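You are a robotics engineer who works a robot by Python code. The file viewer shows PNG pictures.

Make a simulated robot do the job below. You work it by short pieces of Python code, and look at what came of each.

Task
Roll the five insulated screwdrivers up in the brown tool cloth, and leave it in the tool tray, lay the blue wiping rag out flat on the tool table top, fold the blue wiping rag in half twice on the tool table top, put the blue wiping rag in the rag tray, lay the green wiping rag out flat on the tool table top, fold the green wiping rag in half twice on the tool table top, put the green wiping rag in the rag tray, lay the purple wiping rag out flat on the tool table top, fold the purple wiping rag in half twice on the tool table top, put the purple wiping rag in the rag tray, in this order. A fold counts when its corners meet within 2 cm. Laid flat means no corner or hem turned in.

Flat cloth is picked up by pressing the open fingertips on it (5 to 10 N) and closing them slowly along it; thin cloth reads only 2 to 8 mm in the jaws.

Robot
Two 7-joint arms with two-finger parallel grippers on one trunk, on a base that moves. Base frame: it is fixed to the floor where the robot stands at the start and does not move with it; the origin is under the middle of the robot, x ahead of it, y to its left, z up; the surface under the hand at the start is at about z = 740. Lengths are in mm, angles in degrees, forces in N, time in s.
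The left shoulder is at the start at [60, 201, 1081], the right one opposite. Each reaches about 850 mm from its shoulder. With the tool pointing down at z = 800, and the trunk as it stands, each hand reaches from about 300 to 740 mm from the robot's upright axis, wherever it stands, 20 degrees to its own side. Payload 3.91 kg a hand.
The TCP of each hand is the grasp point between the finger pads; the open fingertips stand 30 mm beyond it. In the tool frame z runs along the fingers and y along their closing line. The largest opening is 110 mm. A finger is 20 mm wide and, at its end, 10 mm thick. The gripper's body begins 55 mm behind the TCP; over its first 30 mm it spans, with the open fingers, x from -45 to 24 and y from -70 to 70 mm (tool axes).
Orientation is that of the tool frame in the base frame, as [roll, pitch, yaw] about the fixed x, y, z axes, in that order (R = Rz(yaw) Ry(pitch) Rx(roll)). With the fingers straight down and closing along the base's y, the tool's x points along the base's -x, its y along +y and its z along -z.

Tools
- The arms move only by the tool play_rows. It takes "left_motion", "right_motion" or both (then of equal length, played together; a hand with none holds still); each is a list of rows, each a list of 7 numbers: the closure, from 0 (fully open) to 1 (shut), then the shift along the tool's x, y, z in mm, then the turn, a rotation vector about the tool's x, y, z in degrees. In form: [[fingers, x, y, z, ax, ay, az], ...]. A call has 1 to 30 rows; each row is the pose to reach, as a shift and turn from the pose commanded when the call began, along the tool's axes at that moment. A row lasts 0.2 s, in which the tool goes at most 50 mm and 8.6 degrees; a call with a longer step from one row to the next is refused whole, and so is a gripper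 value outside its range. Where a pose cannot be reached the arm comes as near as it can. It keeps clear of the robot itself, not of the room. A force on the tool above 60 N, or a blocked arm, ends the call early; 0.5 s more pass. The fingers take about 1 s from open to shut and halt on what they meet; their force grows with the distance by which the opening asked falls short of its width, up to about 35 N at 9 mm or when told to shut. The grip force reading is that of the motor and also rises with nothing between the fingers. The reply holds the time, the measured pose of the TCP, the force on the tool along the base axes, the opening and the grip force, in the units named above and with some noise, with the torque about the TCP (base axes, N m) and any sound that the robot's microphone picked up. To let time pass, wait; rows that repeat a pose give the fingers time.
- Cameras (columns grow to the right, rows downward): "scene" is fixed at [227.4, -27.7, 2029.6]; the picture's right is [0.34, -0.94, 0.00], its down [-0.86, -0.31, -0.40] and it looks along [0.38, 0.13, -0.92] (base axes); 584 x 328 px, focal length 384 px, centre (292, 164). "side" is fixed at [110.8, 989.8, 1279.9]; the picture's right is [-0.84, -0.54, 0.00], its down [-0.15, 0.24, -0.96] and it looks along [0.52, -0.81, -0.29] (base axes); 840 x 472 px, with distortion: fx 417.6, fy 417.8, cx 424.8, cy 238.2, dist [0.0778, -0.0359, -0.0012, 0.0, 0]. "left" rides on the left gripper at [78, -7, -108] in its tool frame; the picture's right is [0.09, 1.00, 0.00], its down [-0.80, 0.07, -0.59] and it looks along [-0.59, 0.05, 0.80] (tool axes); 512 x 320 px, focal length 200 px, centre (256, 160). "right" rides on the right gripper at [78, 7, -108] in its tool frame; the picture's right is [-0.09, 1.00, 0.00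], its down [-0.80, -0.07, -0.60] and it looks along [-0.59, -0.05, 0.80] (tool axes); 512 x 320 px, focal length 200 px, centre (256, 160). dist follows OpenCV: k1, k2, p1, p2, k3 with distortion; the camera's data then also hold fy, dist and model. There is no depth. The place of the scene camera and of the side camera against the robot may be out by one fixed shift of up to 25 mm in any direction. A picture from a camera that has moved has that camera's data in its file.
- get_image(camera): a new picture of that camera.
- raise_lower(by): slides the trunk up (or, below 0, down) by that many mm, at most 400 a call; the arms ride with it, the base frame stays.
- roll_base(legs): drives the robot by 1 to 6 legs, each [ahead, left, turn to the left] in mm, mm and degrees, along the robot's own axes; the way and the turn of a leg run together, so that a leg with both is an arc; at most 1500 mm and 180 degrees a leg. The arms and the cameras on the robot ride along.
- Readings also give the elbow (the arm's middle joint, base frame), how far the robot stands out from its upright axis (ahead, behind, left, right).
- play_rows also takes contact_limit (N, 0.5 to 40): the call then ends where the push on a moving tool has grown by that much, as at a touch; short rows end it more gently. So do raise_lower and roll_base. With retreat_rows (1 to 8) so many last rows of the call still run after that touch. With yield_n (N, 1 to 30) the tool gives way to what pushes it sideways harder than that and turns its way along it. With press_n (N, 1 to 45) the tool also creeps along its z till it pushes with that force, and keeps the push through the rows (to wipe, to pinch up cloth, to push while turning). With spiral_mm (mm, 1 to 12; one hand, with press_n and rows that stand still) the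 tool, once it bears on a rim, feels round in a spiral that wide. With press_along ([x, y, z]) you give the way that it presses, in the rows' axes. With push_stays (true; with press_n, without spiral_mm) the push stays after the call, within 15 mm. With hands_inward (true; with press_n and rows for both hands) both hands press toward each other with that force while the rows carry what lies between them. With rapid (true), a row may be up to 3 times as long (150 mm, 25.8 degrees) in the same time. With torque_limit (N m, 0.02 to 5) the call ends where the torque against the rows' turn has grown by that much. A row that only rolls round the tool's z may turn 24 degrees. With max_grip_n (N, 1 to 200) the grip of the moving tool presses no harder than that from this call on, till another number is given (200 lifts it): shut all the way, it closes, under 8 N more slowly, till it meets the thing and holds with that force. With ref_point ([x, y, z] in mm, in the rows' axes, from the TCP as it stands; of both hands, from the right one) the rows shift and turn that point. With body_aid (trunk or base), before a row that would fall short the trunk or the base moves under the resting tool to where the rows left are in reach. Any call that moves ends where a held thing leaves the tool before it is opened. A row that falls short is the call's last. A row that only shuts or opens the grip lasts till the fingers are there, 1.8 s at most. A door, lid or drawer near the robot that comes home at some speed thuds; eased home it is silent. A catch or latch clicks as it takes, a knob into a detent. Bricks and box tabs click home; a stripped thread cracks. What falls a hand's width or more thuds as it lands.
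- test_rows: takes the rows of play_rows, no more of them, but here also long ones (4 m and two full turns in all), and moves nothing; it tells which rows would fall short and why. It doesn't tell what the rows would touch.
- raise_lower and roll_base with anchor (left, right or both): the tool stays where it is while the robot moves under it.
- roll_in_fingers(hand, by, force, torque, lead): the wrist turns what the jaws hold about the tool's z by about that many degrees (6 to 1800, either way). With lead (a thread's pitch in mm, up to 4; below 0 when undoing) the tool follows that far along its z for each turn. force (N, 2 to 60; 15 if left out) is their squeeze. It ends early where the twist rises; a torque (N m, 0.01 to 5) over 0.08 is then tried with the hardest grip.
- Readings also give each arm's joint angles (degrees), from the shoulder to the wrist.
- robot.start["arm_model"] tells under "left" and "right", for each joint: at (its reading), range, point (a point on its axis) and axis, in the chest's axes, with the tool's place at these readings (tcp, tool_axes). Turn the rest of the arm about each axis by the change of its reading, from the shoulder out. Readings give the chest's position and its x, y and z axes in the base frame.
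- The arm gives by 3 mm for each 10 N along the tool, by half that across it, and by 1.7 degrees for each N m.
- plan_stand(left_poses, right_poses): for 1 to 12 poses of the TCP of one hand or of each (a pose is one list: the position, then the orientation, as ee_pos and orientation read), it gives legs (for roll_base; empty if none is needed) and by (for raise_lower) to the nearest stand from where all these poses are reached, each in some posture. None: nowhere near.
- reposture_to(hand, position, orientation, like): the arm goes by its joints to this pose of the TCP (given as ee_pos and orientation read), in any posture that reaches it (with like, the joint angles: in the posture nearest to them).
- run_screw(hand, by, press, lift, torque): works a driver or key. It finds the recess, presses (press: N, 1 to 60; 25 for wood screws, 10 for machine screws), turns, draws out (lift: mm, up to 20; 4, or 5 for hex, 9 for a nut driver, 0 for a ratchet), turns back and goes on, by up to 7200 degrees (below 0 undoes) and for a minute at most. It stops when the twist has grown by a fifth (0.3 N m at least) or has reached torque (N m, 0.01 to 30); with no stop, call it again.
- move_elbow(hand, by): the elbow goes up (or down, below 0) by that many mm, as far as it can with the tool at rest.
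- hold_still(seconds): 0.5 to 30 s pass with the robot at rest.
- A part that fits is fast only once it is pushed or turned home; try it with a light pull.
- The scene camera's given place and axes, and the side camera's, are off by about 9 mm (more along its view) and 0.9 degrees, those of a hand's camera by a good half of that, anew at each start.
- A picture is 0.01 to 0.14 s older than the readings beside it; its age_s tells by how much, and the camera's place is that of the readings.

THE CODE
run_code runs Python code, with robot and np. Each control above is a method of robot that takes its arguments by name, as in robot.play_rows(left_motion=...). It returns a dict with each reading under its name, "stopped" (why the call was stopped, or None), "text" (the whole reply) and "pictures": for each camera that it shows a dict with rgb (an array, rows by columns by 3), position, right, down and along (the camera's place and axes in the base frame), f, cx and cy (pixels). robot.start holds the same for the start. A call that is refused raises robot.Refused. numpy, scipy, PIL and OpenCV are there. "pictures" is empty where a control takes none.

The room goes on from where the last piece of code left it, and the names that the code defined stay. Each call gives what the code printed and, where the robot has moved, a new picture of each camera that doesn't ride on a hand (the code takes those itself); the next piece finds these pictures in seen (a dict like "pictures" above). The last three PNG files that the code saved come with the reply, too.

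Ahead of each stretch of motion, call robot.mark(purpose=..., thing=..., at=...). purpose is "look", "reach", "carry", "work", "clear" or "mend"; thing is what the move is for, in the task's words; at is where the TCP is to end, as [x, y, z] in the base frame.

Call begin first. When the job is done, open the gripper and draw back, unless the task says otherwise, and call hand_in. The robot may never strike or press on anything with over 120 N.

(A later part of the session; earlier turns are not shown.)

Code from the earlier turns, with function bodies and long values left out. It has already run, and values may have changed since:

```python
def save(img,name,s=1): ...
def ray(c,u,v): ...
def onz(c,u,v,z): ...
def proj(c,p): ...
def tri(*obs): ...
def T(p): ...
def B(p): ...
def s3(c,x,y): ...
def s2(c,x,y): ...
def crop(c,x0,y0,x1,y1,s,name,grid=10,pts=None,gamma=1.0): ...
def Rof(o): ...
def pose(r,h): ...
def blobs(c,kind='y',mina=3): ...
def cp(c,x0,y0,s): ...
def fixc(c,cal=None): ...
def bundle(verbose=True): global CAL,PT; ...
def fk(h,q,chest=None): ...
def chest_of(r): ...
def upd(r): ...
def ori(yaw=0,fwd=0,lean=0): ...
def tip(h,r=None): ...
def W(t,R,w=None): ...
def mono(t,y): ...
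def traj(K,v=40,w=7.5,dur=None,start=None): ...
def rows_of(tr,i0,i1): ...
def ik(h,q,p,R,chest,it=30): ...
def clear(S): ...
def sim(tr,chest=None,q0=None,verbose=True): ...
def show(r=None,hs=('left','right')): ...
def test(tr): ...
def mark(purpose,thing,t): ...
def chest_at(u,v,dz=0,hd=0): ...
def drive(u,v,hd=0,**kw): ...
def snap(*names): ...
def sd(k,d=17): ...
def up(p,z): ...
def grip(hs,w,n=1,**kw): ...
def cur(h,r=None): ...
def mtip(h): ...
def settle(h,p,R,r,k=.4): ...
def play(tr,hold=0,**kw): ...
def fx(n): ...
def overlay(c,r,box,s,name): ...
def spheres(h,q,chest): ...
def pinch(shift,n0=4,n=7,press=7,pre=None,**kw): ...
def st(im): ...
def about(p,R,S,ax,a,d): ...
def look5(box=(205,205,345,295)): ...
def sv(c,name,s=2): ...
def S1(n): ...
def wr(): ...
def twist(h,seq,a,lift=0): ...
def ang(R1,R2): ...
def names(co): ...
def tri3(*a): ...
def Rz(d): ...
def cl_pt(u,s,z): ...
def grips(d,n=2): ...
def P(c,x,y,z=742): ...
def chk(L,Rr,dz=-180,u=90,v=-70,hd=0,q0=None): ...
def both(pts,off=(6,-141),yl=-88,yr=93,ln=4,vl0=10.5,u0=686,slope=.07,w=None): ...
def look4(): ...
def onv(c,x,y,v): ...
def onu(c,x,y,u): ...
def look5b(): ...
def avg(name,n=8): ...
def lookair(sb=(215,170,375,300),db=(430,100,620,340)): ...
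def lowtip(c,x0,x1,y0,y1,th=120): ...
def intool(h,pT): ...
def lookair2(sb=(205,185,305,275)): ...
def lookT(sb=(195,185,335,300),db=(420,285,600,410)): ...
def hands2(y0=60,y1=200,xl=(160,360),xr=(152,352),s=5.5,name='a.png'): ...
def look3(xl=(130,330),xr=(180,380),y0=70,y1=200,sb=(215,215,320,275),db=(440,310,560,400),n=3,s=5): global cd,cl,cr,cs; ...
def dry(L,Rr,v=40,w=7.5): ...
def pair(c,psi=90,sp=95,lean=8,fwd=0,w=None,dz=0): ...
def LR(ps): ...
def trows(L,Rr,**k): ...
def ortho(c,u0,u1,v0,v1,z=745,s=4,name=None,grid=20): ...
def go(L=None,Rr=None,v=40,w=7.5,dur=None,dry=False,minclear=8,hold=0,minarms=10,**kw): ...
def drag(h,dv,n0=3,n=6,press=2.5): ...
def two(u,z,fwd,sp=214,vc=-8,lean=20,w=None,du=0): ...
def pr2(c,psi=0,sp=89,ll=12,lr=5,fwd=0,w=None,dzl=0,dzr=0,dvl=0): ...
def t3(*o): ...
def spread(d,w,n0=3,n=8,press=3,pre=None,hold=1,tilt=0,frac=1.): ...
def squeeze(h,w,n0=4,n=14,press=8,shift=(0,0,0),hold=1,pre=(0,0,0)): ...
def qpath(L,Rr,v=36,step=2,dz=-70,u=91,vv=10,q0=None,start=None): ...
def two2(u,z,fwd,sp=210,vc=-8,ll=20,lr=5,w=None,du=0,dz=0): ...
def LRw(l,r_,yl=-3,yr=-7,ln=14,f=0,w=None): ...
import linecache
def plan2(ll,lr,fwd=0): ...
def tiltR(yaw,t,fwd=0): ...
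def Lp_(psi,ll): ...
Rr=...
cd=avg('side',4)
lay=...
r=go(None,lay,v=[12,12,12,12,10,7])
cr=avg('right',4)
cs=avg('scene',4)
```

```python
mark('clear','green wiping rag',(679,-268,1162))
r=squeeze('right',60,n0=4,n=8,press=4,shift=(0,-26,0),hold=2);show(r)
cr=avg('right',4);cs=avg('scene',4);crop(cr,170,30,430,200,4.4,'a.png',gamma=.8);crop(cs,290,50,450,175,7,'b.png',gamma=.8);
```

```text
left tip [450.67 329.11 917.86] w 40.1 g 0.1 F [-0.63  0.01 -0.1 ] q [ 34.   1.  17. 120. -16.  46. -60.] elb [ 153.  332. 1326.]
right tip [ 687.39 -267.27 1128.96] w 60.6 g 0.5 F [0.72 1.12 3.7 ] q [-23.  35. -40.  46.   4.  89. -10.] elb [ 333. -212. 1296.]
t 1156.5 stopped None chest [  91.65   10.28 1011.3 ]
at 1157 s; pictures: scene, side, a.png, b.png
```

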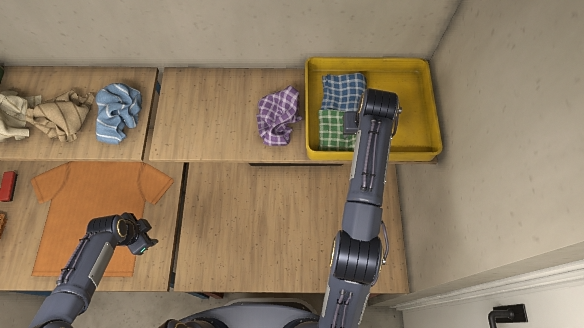

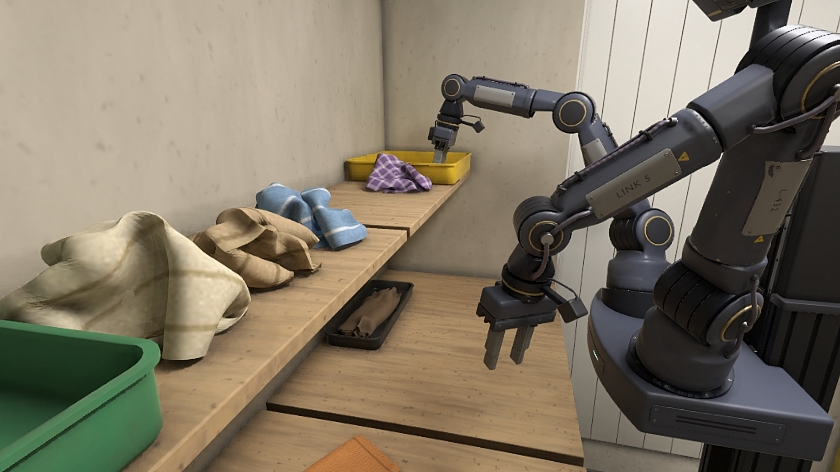

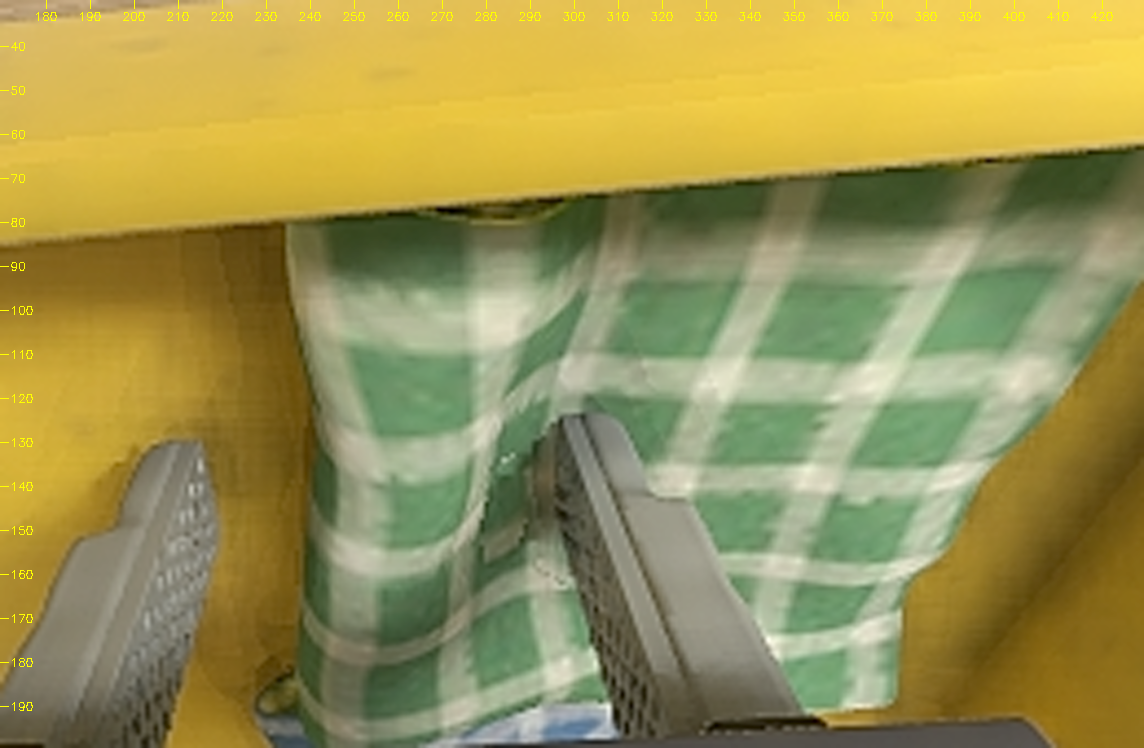

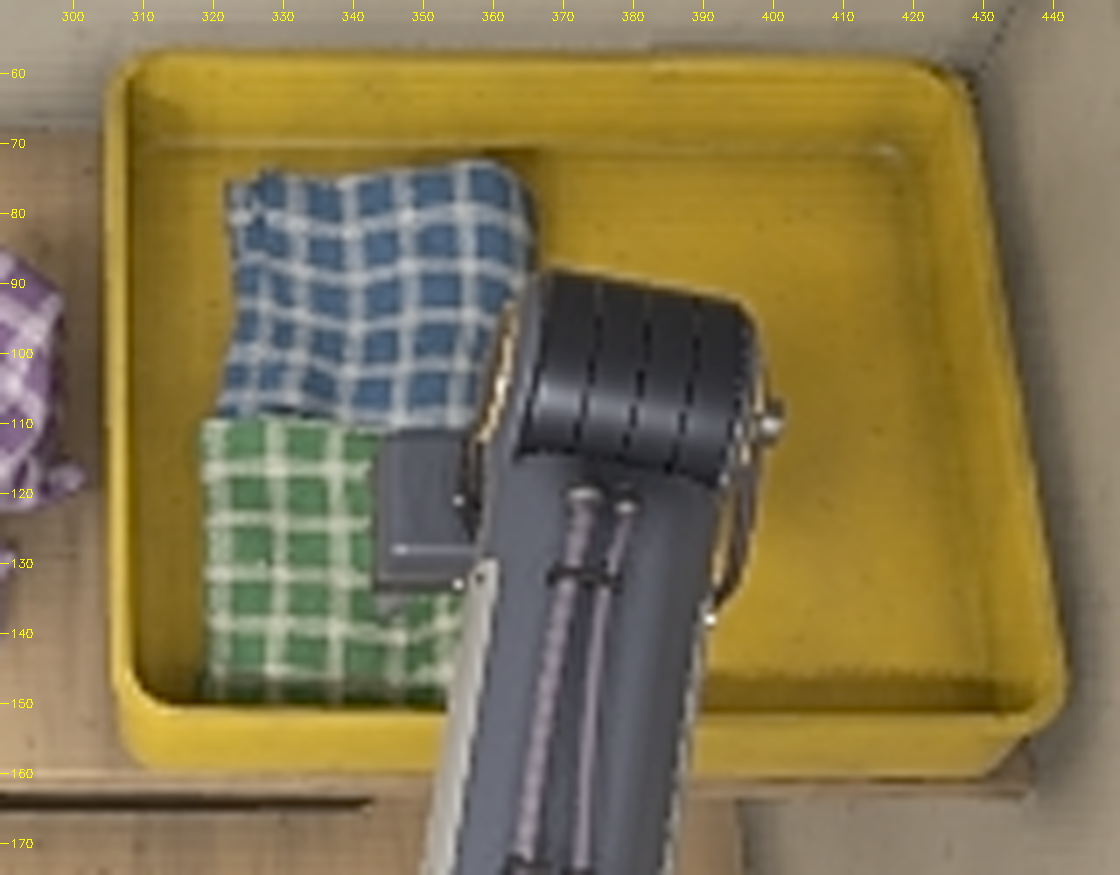

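```python
Rq=ori(0,12)
r=go(None,[W((687,-268,1160),Rq,56),W((687,-263,1172),Rq,0),W((687,-262,1160),Rq,0),W((688,-262,1137),Rq,0)],v=[12,12,10,9],dur=[0,.9,0,0]);show(r)
r=squeeze('right',0,n0=4,n=2,press=6,shift=(0,-3,0),hold=0);show(r)
tr_=tip('right')
r=go(None,[W(tr_+[0,0,25],Rq,0),W((705,-225,1205),ori(0,19),20),W((725,-185,1235),ori(0,26),40)],v=[12,22,22]);show(r)
cr=avg('right',6);cs=avg('scene',6);cd=avg('side',6);crop(cr,150,0,450,200,3.8,'a.png',gamma=.8);crop(cs,250,50,410,175,7,'b.png',gamma=.8);crop(cd,340,110,490,200,7.5,'c.png',gamma=.7);
```

```text
left tip [450.7  329.2  917.86] w 40.1 g 0.1 F [ 0.48  0.15 -1.1 ] q [ 34.   1.  17. 120. -16.  46. -60.] elb [ 153.  332. 1326.]
right tip [ 686.84 -261.04 1136.48] w 0.1 g 25.3 F [0.38 0.18 3.2 ] q [-22.  37. -39.  42.   4.  92.  -9.] elb [ 338. -212. 1295.]
t 1158.9 stopped None chest [  91.65   10.28 1011.4 ]
left tip [450.7  329.2  917.86] w 40.1 g 0.1 F [-0.31  0.32 -0.3 ] q [ 34.   1.  17. 120. -16.  46. -60.] elb [ 153.  332. 1326.]
right tip [ 688.4  -264.55 1129.57] w 0.1 g 25.3 F [-0.67  1.09  3.8 ] q [-22.  36. -39.  44.   4.  90. -10.] elb [ 338. -214. 1293.]
t 1160.6 stopped None chest [  91.65   10.28 1011.4 ]
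left tip [450.86 329.04 917.86] w 40.1 g 0.0 F [ 0.61  0.21 -0.4 ] q [ 34.   1.  17. 120. -16.  46. -60.] elb [ 153.  332. 1326.]
right tip [ 725.58 -186.92 1232.21] w 40.5 g 0.0 F [-0.31 -1.16 -0.1 ] q [-25.  42. -37.  20.   5.  96.  -1.] elb [ 356. -185. 1279.]
t 1163.1 stopped None chest [  91.93   10.18 1011.3 ]
at 1163 s; pictures: scene, side, a.png, b.png, c.png
```

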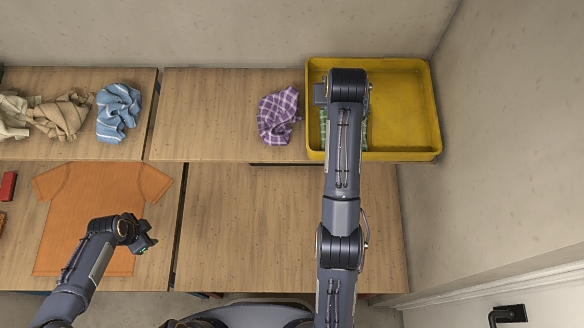

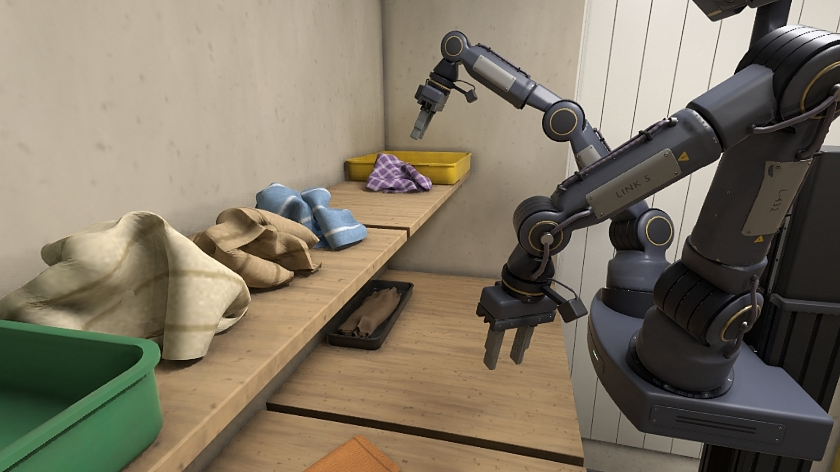

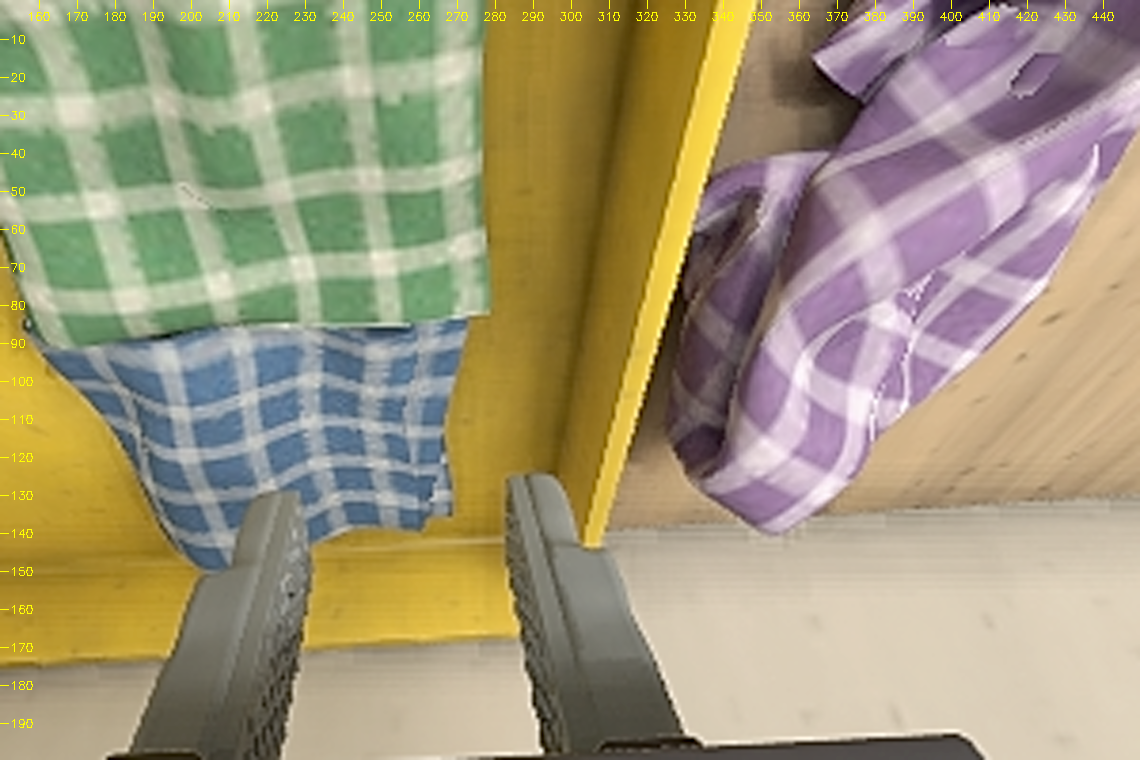

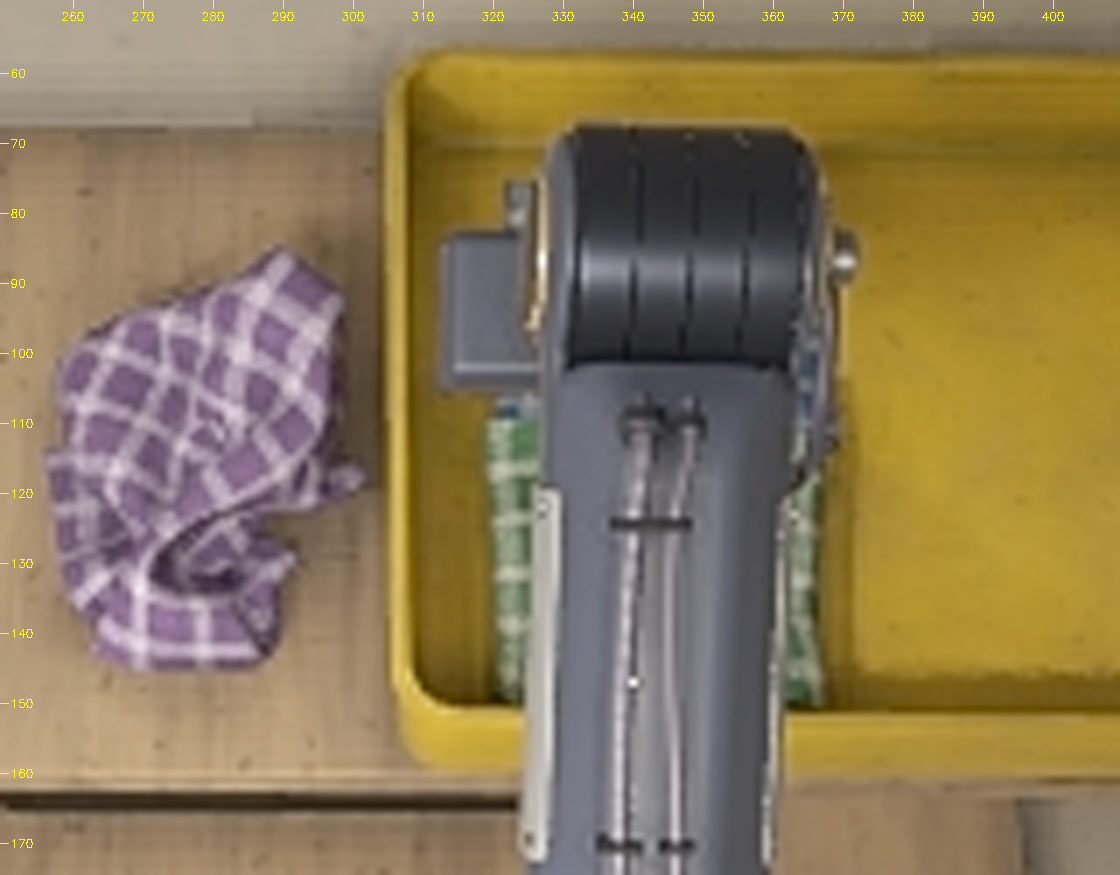

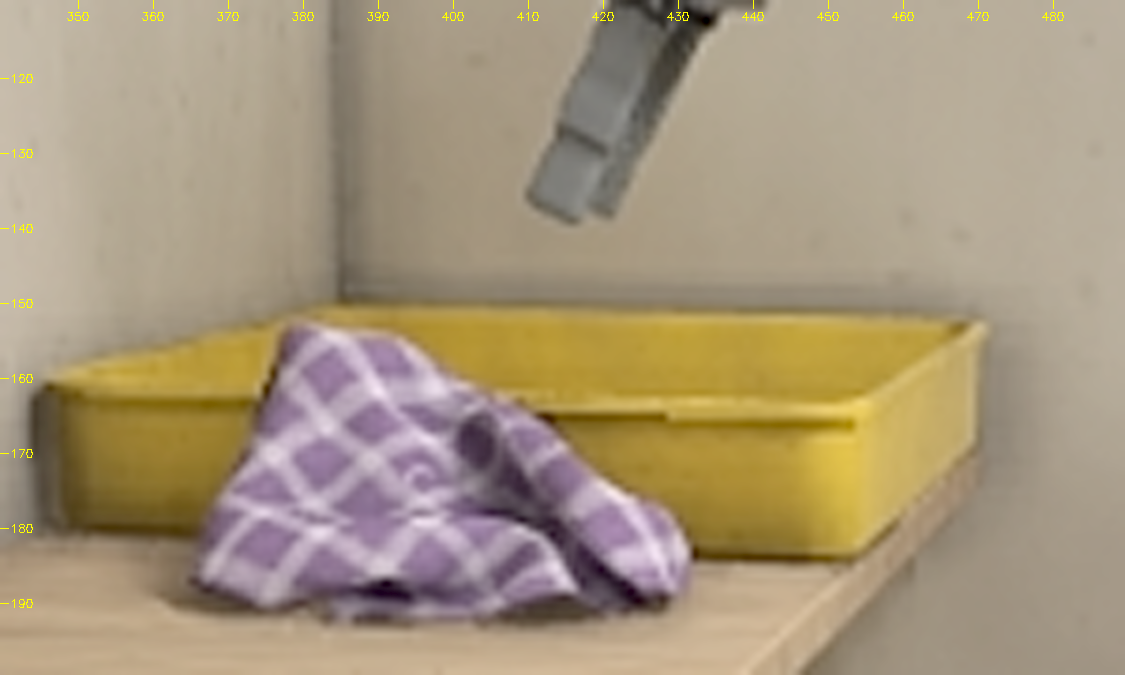

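```python
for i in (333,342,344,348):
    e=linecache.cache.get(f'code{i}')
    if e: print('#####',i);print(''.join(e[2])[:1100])
cr=avg('right',10);cs=avg('scene',10);cd=avg('side',10)
crop(cr,320,0,480,150,7,'a.png',gamma=.8);crop(cs,250,78,310,152,14,'b.png',gamma=.8,grid=5);crop(cd,360,145,440,198,14,'c.png',gamma=.8,grid=5)
print(t3((cr,364,15),(cs,292,129.5)),t3((cr,353,140),(cs,290,85)),t3((cr,333,127),(cs,299,93)))
```

```text
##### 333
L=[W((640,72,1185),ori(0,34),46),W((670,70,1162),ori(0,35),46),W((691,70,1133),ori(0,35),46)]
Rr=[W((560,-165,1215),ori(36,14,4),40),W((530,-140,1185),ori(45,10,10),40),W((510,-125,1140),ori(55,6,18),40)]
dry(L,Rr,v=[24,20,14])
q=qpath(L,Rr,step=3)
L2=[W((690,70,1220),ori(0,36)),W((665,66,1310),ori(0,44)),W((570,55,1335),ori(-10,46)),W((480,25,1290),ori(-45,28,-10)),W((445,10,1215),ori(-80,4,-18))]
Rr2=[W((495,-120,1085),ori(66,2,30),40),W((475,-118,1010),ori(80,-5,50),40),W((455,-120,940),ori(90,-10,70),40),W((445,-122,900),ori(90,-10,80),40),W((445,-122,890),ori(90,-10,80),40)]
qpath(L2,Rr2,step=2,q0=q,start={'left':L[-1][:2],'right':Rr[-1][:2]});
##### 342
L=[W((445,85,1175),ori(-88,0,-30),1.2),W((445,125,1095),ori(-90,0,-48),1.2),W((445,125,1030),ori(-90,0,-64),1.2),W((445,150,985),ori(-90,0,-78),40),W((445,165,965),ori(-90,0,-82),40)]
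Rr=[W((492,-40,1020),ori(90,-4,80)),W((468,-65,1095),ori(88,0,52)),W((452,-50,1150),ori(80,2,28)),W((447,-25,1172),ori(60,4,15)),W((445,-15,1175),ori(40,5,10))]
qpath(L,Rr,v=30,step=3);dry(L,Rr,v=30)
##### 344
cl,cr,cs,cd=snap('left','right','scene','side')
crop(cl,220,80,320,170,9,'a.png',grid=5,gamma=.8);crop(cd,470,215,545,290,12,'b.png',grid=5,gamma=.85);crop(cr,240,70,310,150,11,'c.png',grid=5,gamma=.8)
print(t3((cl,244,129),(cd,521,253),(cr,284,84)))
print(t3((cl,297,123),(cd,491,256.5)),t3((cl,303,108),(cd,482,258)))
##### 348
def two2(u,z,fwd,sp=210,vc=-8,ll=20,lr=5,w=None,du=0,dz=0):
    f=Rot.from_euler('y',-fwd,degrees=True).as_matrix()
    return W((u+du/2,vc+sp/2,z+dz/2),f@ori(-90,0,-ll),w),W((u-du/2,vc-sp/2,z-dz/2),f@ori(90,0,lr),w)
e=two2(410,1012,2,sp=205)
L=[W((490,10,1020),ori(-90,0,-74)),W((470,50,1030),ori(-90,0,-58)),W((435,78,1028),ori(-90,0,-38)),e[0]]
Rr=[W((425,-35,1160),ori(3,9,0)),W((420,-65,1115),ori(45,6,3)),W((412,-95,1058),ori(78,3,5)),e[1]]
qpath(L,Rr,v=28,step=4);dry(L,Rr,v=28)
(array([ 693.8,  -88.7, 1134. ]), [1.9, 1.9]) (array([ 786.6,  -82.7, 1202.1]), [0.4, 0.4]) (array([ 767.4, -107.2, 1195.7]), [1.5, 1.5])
at 1163 s; pictures: a.png, b.png, c.png
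```

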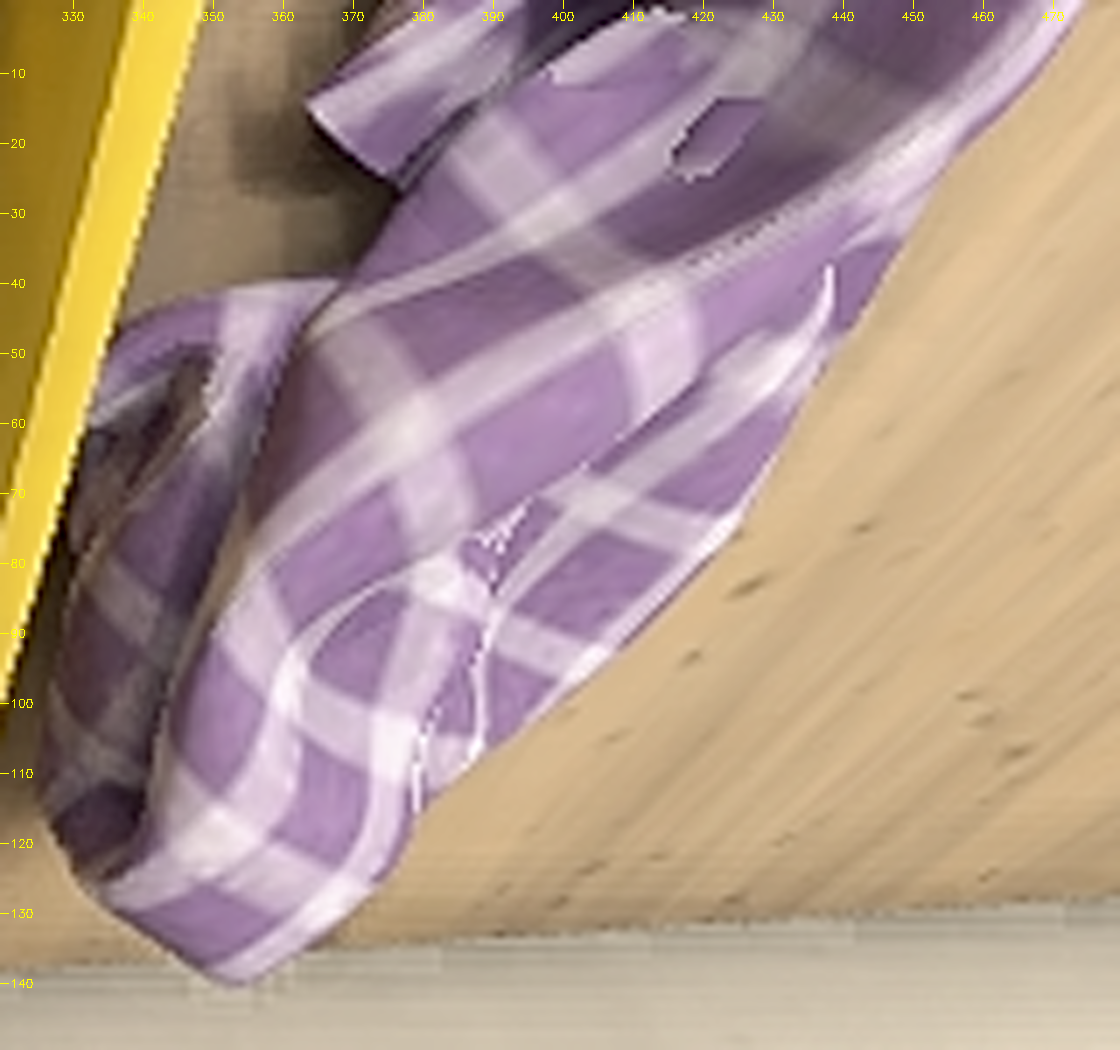

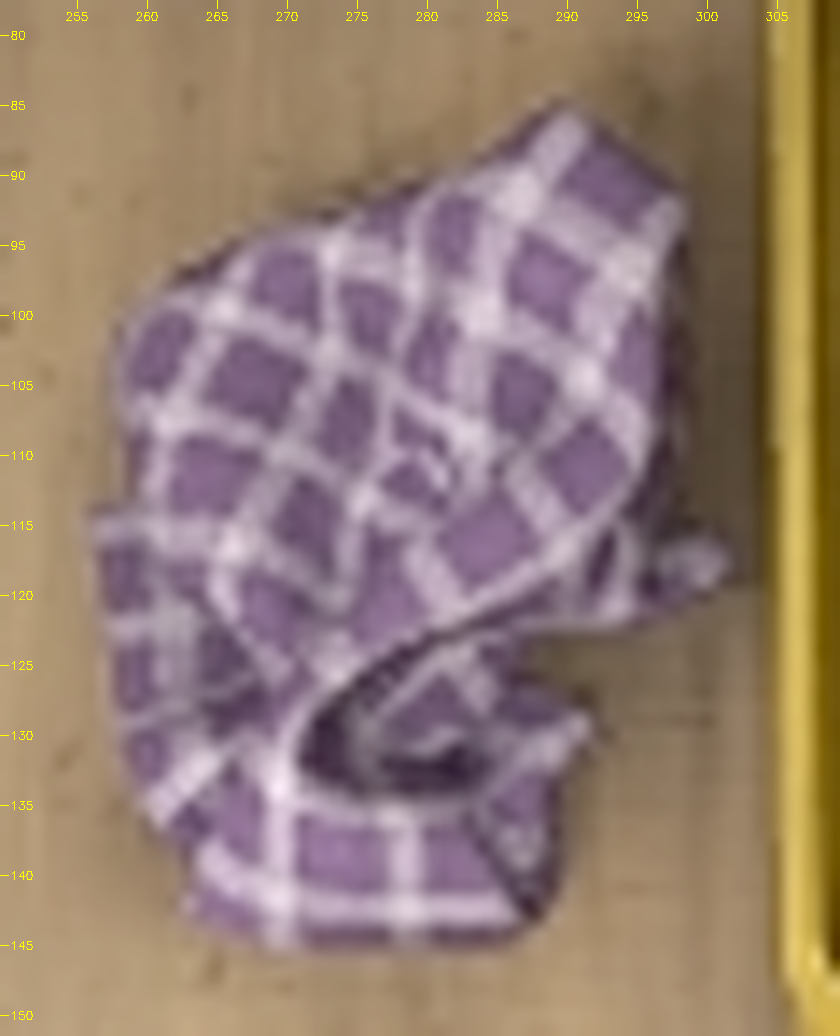

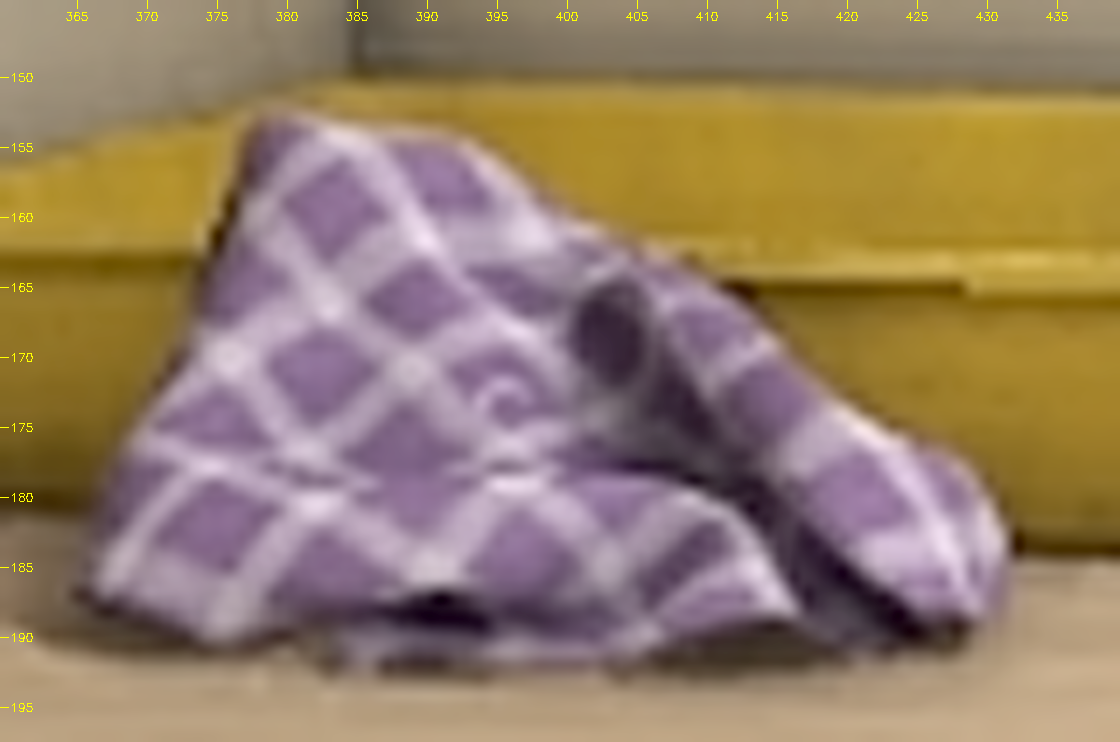

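```python
print(t3((cs,270,141.5),(cd,427,185)),t3((cs,270,134),(cd,418,177)),t3((cs,278.5,143),(cd,429,180)))
for p in[(278,139),(288,141),(264,141),(278,145),(278,135)]: print(p,P(cs,*p,1142))
Rr=[W((690,-140,1240),ori(0,28),44),W((645,-75,1215),ori(0,31),46),W((645,-60,1170),ori(0,33),46),W((668,-58,1132),ori(0,33),46)]
L=[W((450,300,915),ori(-60,6,-20),40),W((448,250,905),ori(-75,0,-42),40),W((446,205,897),ori(-85,-6,-62),40),W((445,170,892),ori(-90,-10,-78),40)]
q=qpath(None,Rr,step=2);dry(None,Rr,v=24)
R2=[W((668,-56,1220),ori(0,35)),W((650,-50,1315),ori(0,43)),W((565,-35,1345),ori(10,45)),W((480,-5,1300),ori(45,27,10)),W((445,10,1225),ori(80,4,18))]
qpath(None,R2,step=2,q0=q,start={'right':Rr[-1][:2]});
qpath(L,None,step=2);
```

```text
(array([ 655.8,  -31. , 1131.7]), [0.5, 0.5]) (array([ 673.9,  -30.7, 1147.8]), [3.3, 3.3]) (array([ 652.6,  -53.3, 1138.4]), [3.4, 3.4])
(278, 139) [ 658.7  -52.3 1142. ]
(288, 141) [ 653.2  -78.6 1142. ]
(264, 141) [ 652.5  -15.8 1142. ]
(278, 145) [ 641.2  -52.7 1142. ]
(278, 135) [ 670.5  -52.  1142. ]
r 0 [ 725. -186. 1234.] e0 [-25  43 -37  19   5  97   0] (132, 'cam-ytray')
r 2 [ 695. -146. 1240.] e0 [-38  36 -40  36   0  88   4] (138, 'body-ytray')
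r 4 [ 652.  -91. 1226.] e0 [-55  30 -43  55  -7  79  14] (123, 'body-ytray')
r 6 [ 645.  -61. 1174.] e0 [-62  28 -45  71 -11  65  21] (71, 'body-ytray')
r 8 [ 668.  -58. 1132.] e0 [-58  31 -44  74  -9  58  21] (28, 'body-ytray')
 sim right rows 11 clear (28, 'body-ytray', 11) ikerr 0.3 q [-58.  31. -44.  74. -10.  58.  21.] elbow [ 243. -153. 1334.]
 arms (269, 'upper/upper', 11)
r 0 [ 668.  -58. 1132.] e0 [-58  31 -44  74  -9  58  21] (28, 'body-ytray')
r 2 [ 668.  -57. 1182.] e0 [-58  31 -44  65  -9  66  19] (76, 'body-ytray')
r 4 [ 665.  -55. 1255.] e0 [-57  32 -43  51  -9  76  18] (146, 'body-ytray')
r 6 [ 647.  -49. 1318.] e0 [-61  31 -45  44 -12  79  18] (205, 'body-ytray')
r 8 [ 578.  -38. 1344.] e0 [-76  24 -47  52 -21  82  18] (250, 'body-ytray')
r 10 [ 534.  -25. 1339.] e0 [-82  20 -45  56 -23  85  12] (248, 'upper-wallR')
r 12 [ 501.  -13. 1320.] e0 [-82  17 -41  59 -19  89   1] (234, 'upper-wallR')
r 14 [ 479.   -5. 1299.] e0 [-80  16 -38  60 -14  93 -11] (228, 'upper-wallR')
r 16 [ 463.    3. 1271.] e0 [-75  15 -35  64  -6  93 -24] (217, 'upper-wallR')
r 18 [ 450.    8. 1240.] e0 [-70  15 -33  68   1  95 -38] (203, 'body-ytray')
r 20 [ 445.   10. 1225.] e0 [-68  15 -32  70   4  96 -44] (192, 'body-ytray')
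l 0 [450. 330. 919.] e0 [ 35   1  17 120 -16  46 -60] (117, 'body-shelf')
l 2 [450. 312. 917.] e0 [ 37   4  16 117  -5  50 -76] (114, 'body-shelf')
l 4 [450. 286. 913.] e0 [ 40   8  16 115   7  56 -93] (116, 'body-shelf')
l 6 [448. 256. 906.] e0 [  43   15   18  113   15   61 -107] (117, 'wrist-shelf')
l 8 [447. 225. 900.] e0 [  47   23   20  112   23   66 -119] (119, 'wrist-shelf')
l 10 [446. 193. 895.] e0 [  50   33   22  112   29   69 -128] (113, 'cam-table')
l 12 [445. 170. 892.] e0 [  53   40   24  112   34   70 -134] (79, 'cam-table')
at 1163 s; pictures: none, as the robot has not moved
```

```python
Rr=[W((690,-140,1240),ori(0,28),44),W((645,-78,1212),ori(0,31),46),W((643,-60,1170),ori(0,33),46),W((666,-58,1130),ori(0,33),46)]
mark('reach','purple wiping rag',(650,-58,1155))
r=go(None,Rr,v=[24,24,20,12]);show(r)
cr=avg('right',4);cd=avg('side',4);crop(cr,170,60,350,200,6,'a.png',gamma=.8);crop(cd,360,130,465,205,10,'b.png',grid=5,gamma=.8);
```

```text
left tip [450.7  329.2  917.86] w 40.1 g 0.0 F [-0.47  0.17  0.8 ] q [ 34.   1.  17. 120. -16.  46. -60.] elb [ 153.  332. 1326.]
right tip [ 666.33  -59.31 1130.54] w 46.2 g 0.0 F [ 0.4  -0.67  0.1 ] q [-58.  30. -44.  75. -10.  57.  21.] elb [ 239. -153. 1334.]
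t 1166.3 stopped None chest [  91.68   10.38 1011.3 ]
at 1166 s; pictures: scene, side, a.png, b.png
```

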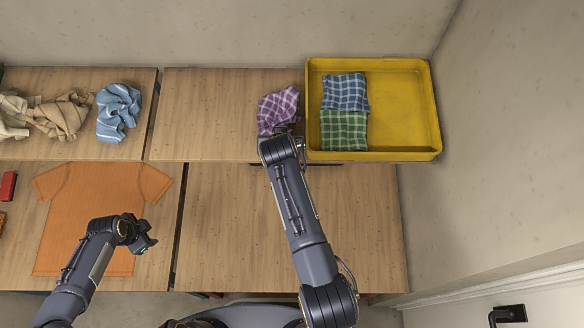

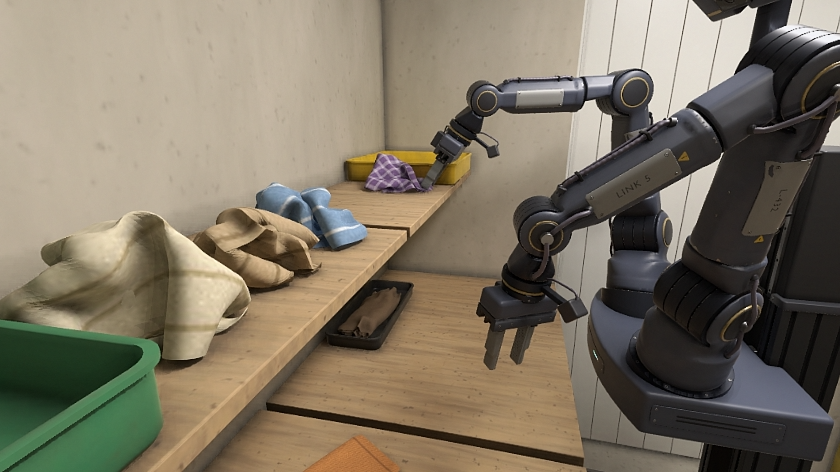

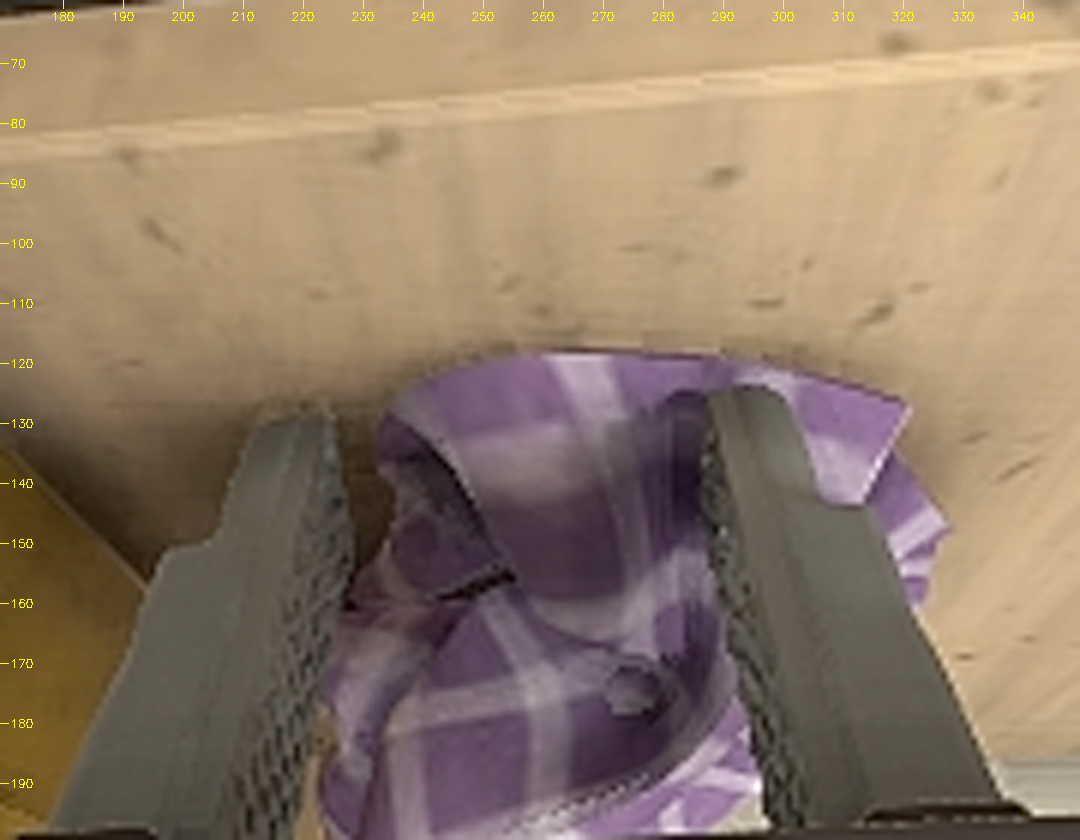

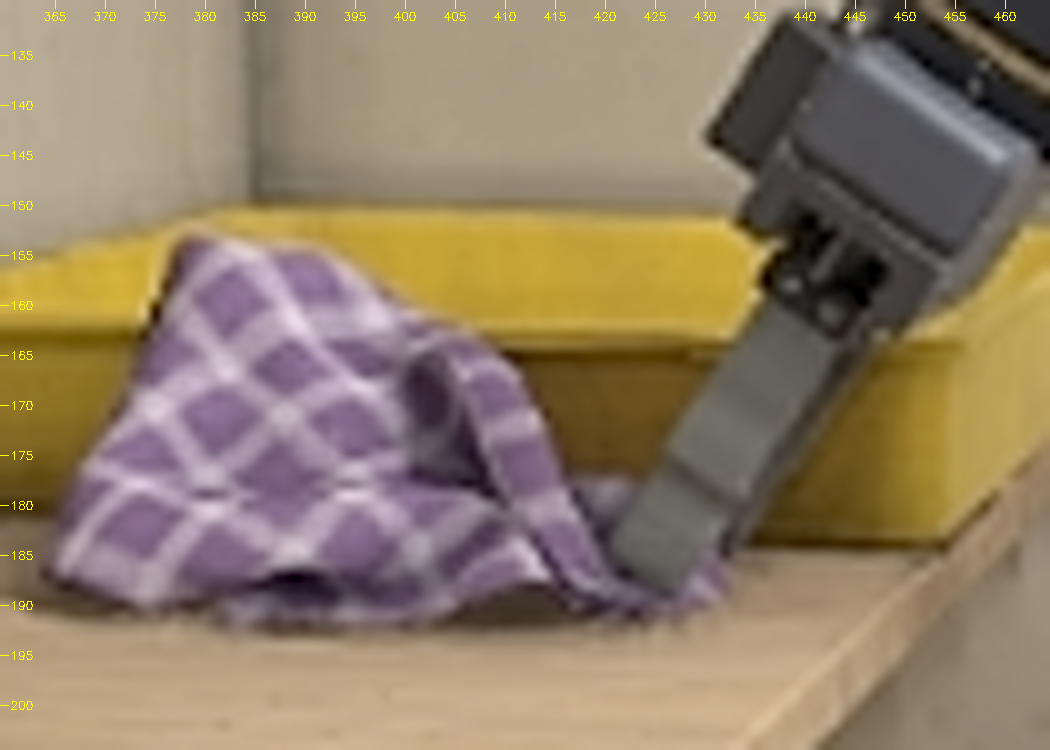

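```python
r=go(None,[W((667,-53,1128),ori(0,33),1.2)],dur=[1.2],hold=2);show(r)
cr=avg('right',4);crop(cr,170,60,350,200,6,'a.png',gamma=.8);
```

```text
left tip [450.61 329.23 917.86] w 40.1 g 0.0 F [0.01 0.63 0.1 ] q [ 34.   1.  17. 120. -16.  46. -60.] elb [ 153.  332. 1326.]
right tip [ 668.16  -53.38 1127.63] w 10.7 g 34.0 F [1.14 0.23 1.5 ] q [-59.  31. -44.  75. -10.  56.  22.] elb [ 240. -150. 1337.]
t 1168.3 stopped None chest [  91.58   10.41 1011.3 ]
at 1168 s; pictures: scene, side, a.png
```

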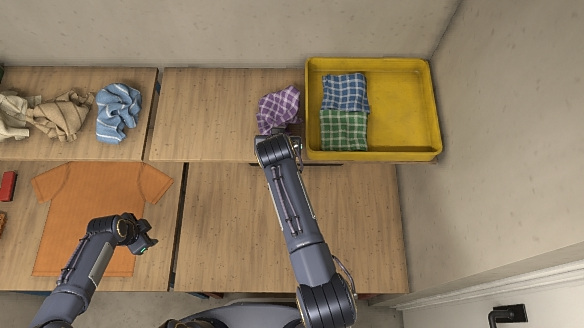

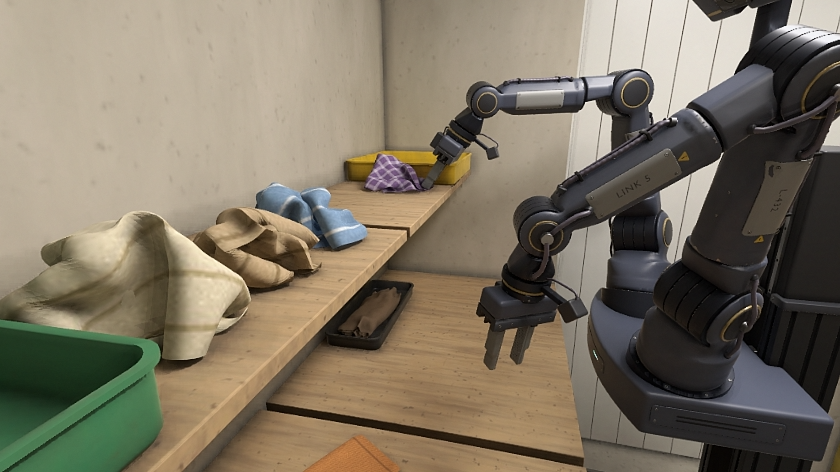

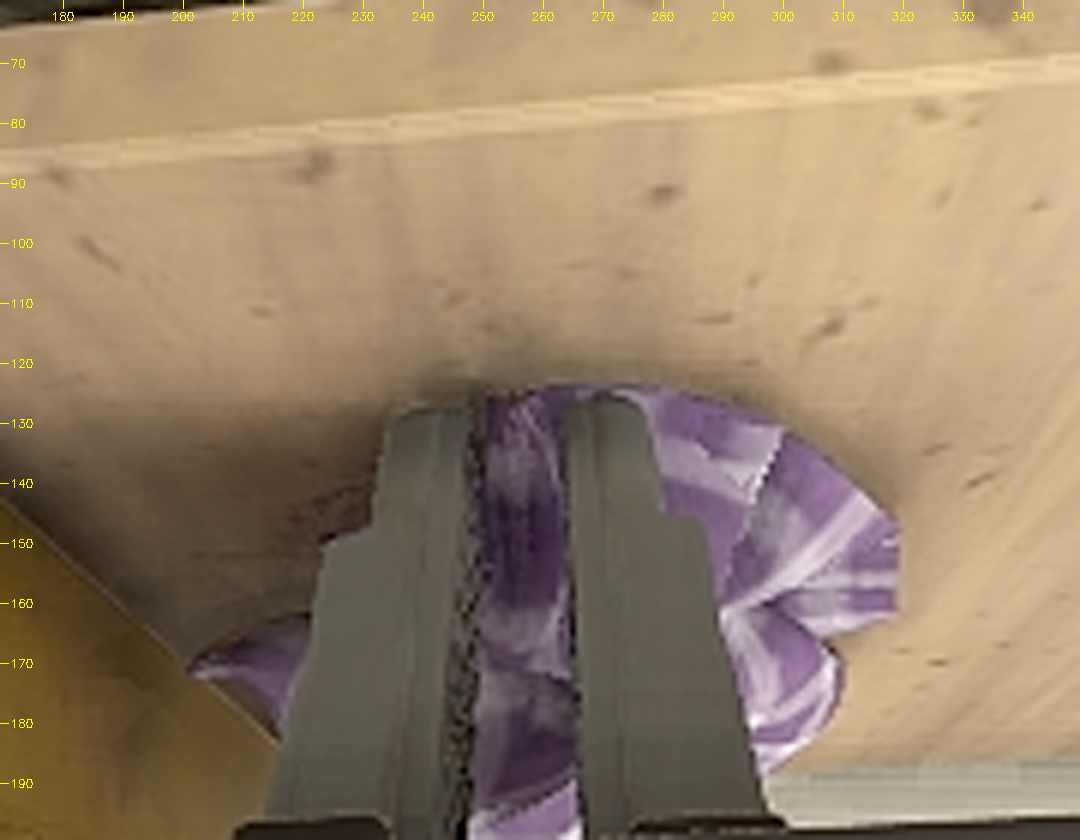

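```python
R2=[W((668,-52,1220),ori(0,35)),W((650,-46,1315),ori(0,43)),W((565,-33,1340),ori(10,45)),W((480,-5,1295),ori(45,27,10)),W((445,10,1215),ori(80,4,18))]
L2=[W((450,315,918),ori(-55,8,-12),40),W((450,280,912),ori(-66,4,-28),40),W((448,240,903),ori(-78,-1,-46),40),W((446,200,897),ori(-86,-7,-64),40),W((445,160,892),ori(-90,-10,-79),40)]
dry(L2,R2,v=[26,30,30,28,20]);trows(L2,R2,v=[26,30,30,28,20])
mark('carry','purple wiping rag',(443,1,1243))
r=go(L2,R2,v=[26,30,30,28,20]);show(r)
r=upd(robot.hold_still(seconds=1.5))
cl,cr,cs,cd=lookair()
```

```text
sim left rows 22 clear (77, 'cam-table', 22) ikerr 0.3 q [  52.   41.   25.  113.   34.   68. -134.] elbow [ 285.  466. 1188.]
 sim right rows 22 clear (26, 'body-ytray', 0) ikerr 0.1 q [-69.  14. -33.  72.   4.  94. -44.] elbow [ 182. -229. 1345.]
 arms (267, 'upper/upper', 5)
every row is in reach
left tip [445.96 160.11 891.49] w 40.1 g 0.1 F [-0.43 -0.91  0.4 ] q [  55.   42.   29.  113.   32.   67. -132.] elb [ 278.  473. 1180.]
right tip [ 443.     10.95 1215.64] w 10.3 g 32.9 F [-0.58 -0.43 -0.1 ] q [-67.  14. -31.  72.   4.  94. -44.] elb [ 181. -233. 1349.]
t 1173.0 stopped None chest [  91.71   10.47 1010.8 ]
at 1176 s; pictures: scene, side, a.png, b.png, c.png
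```

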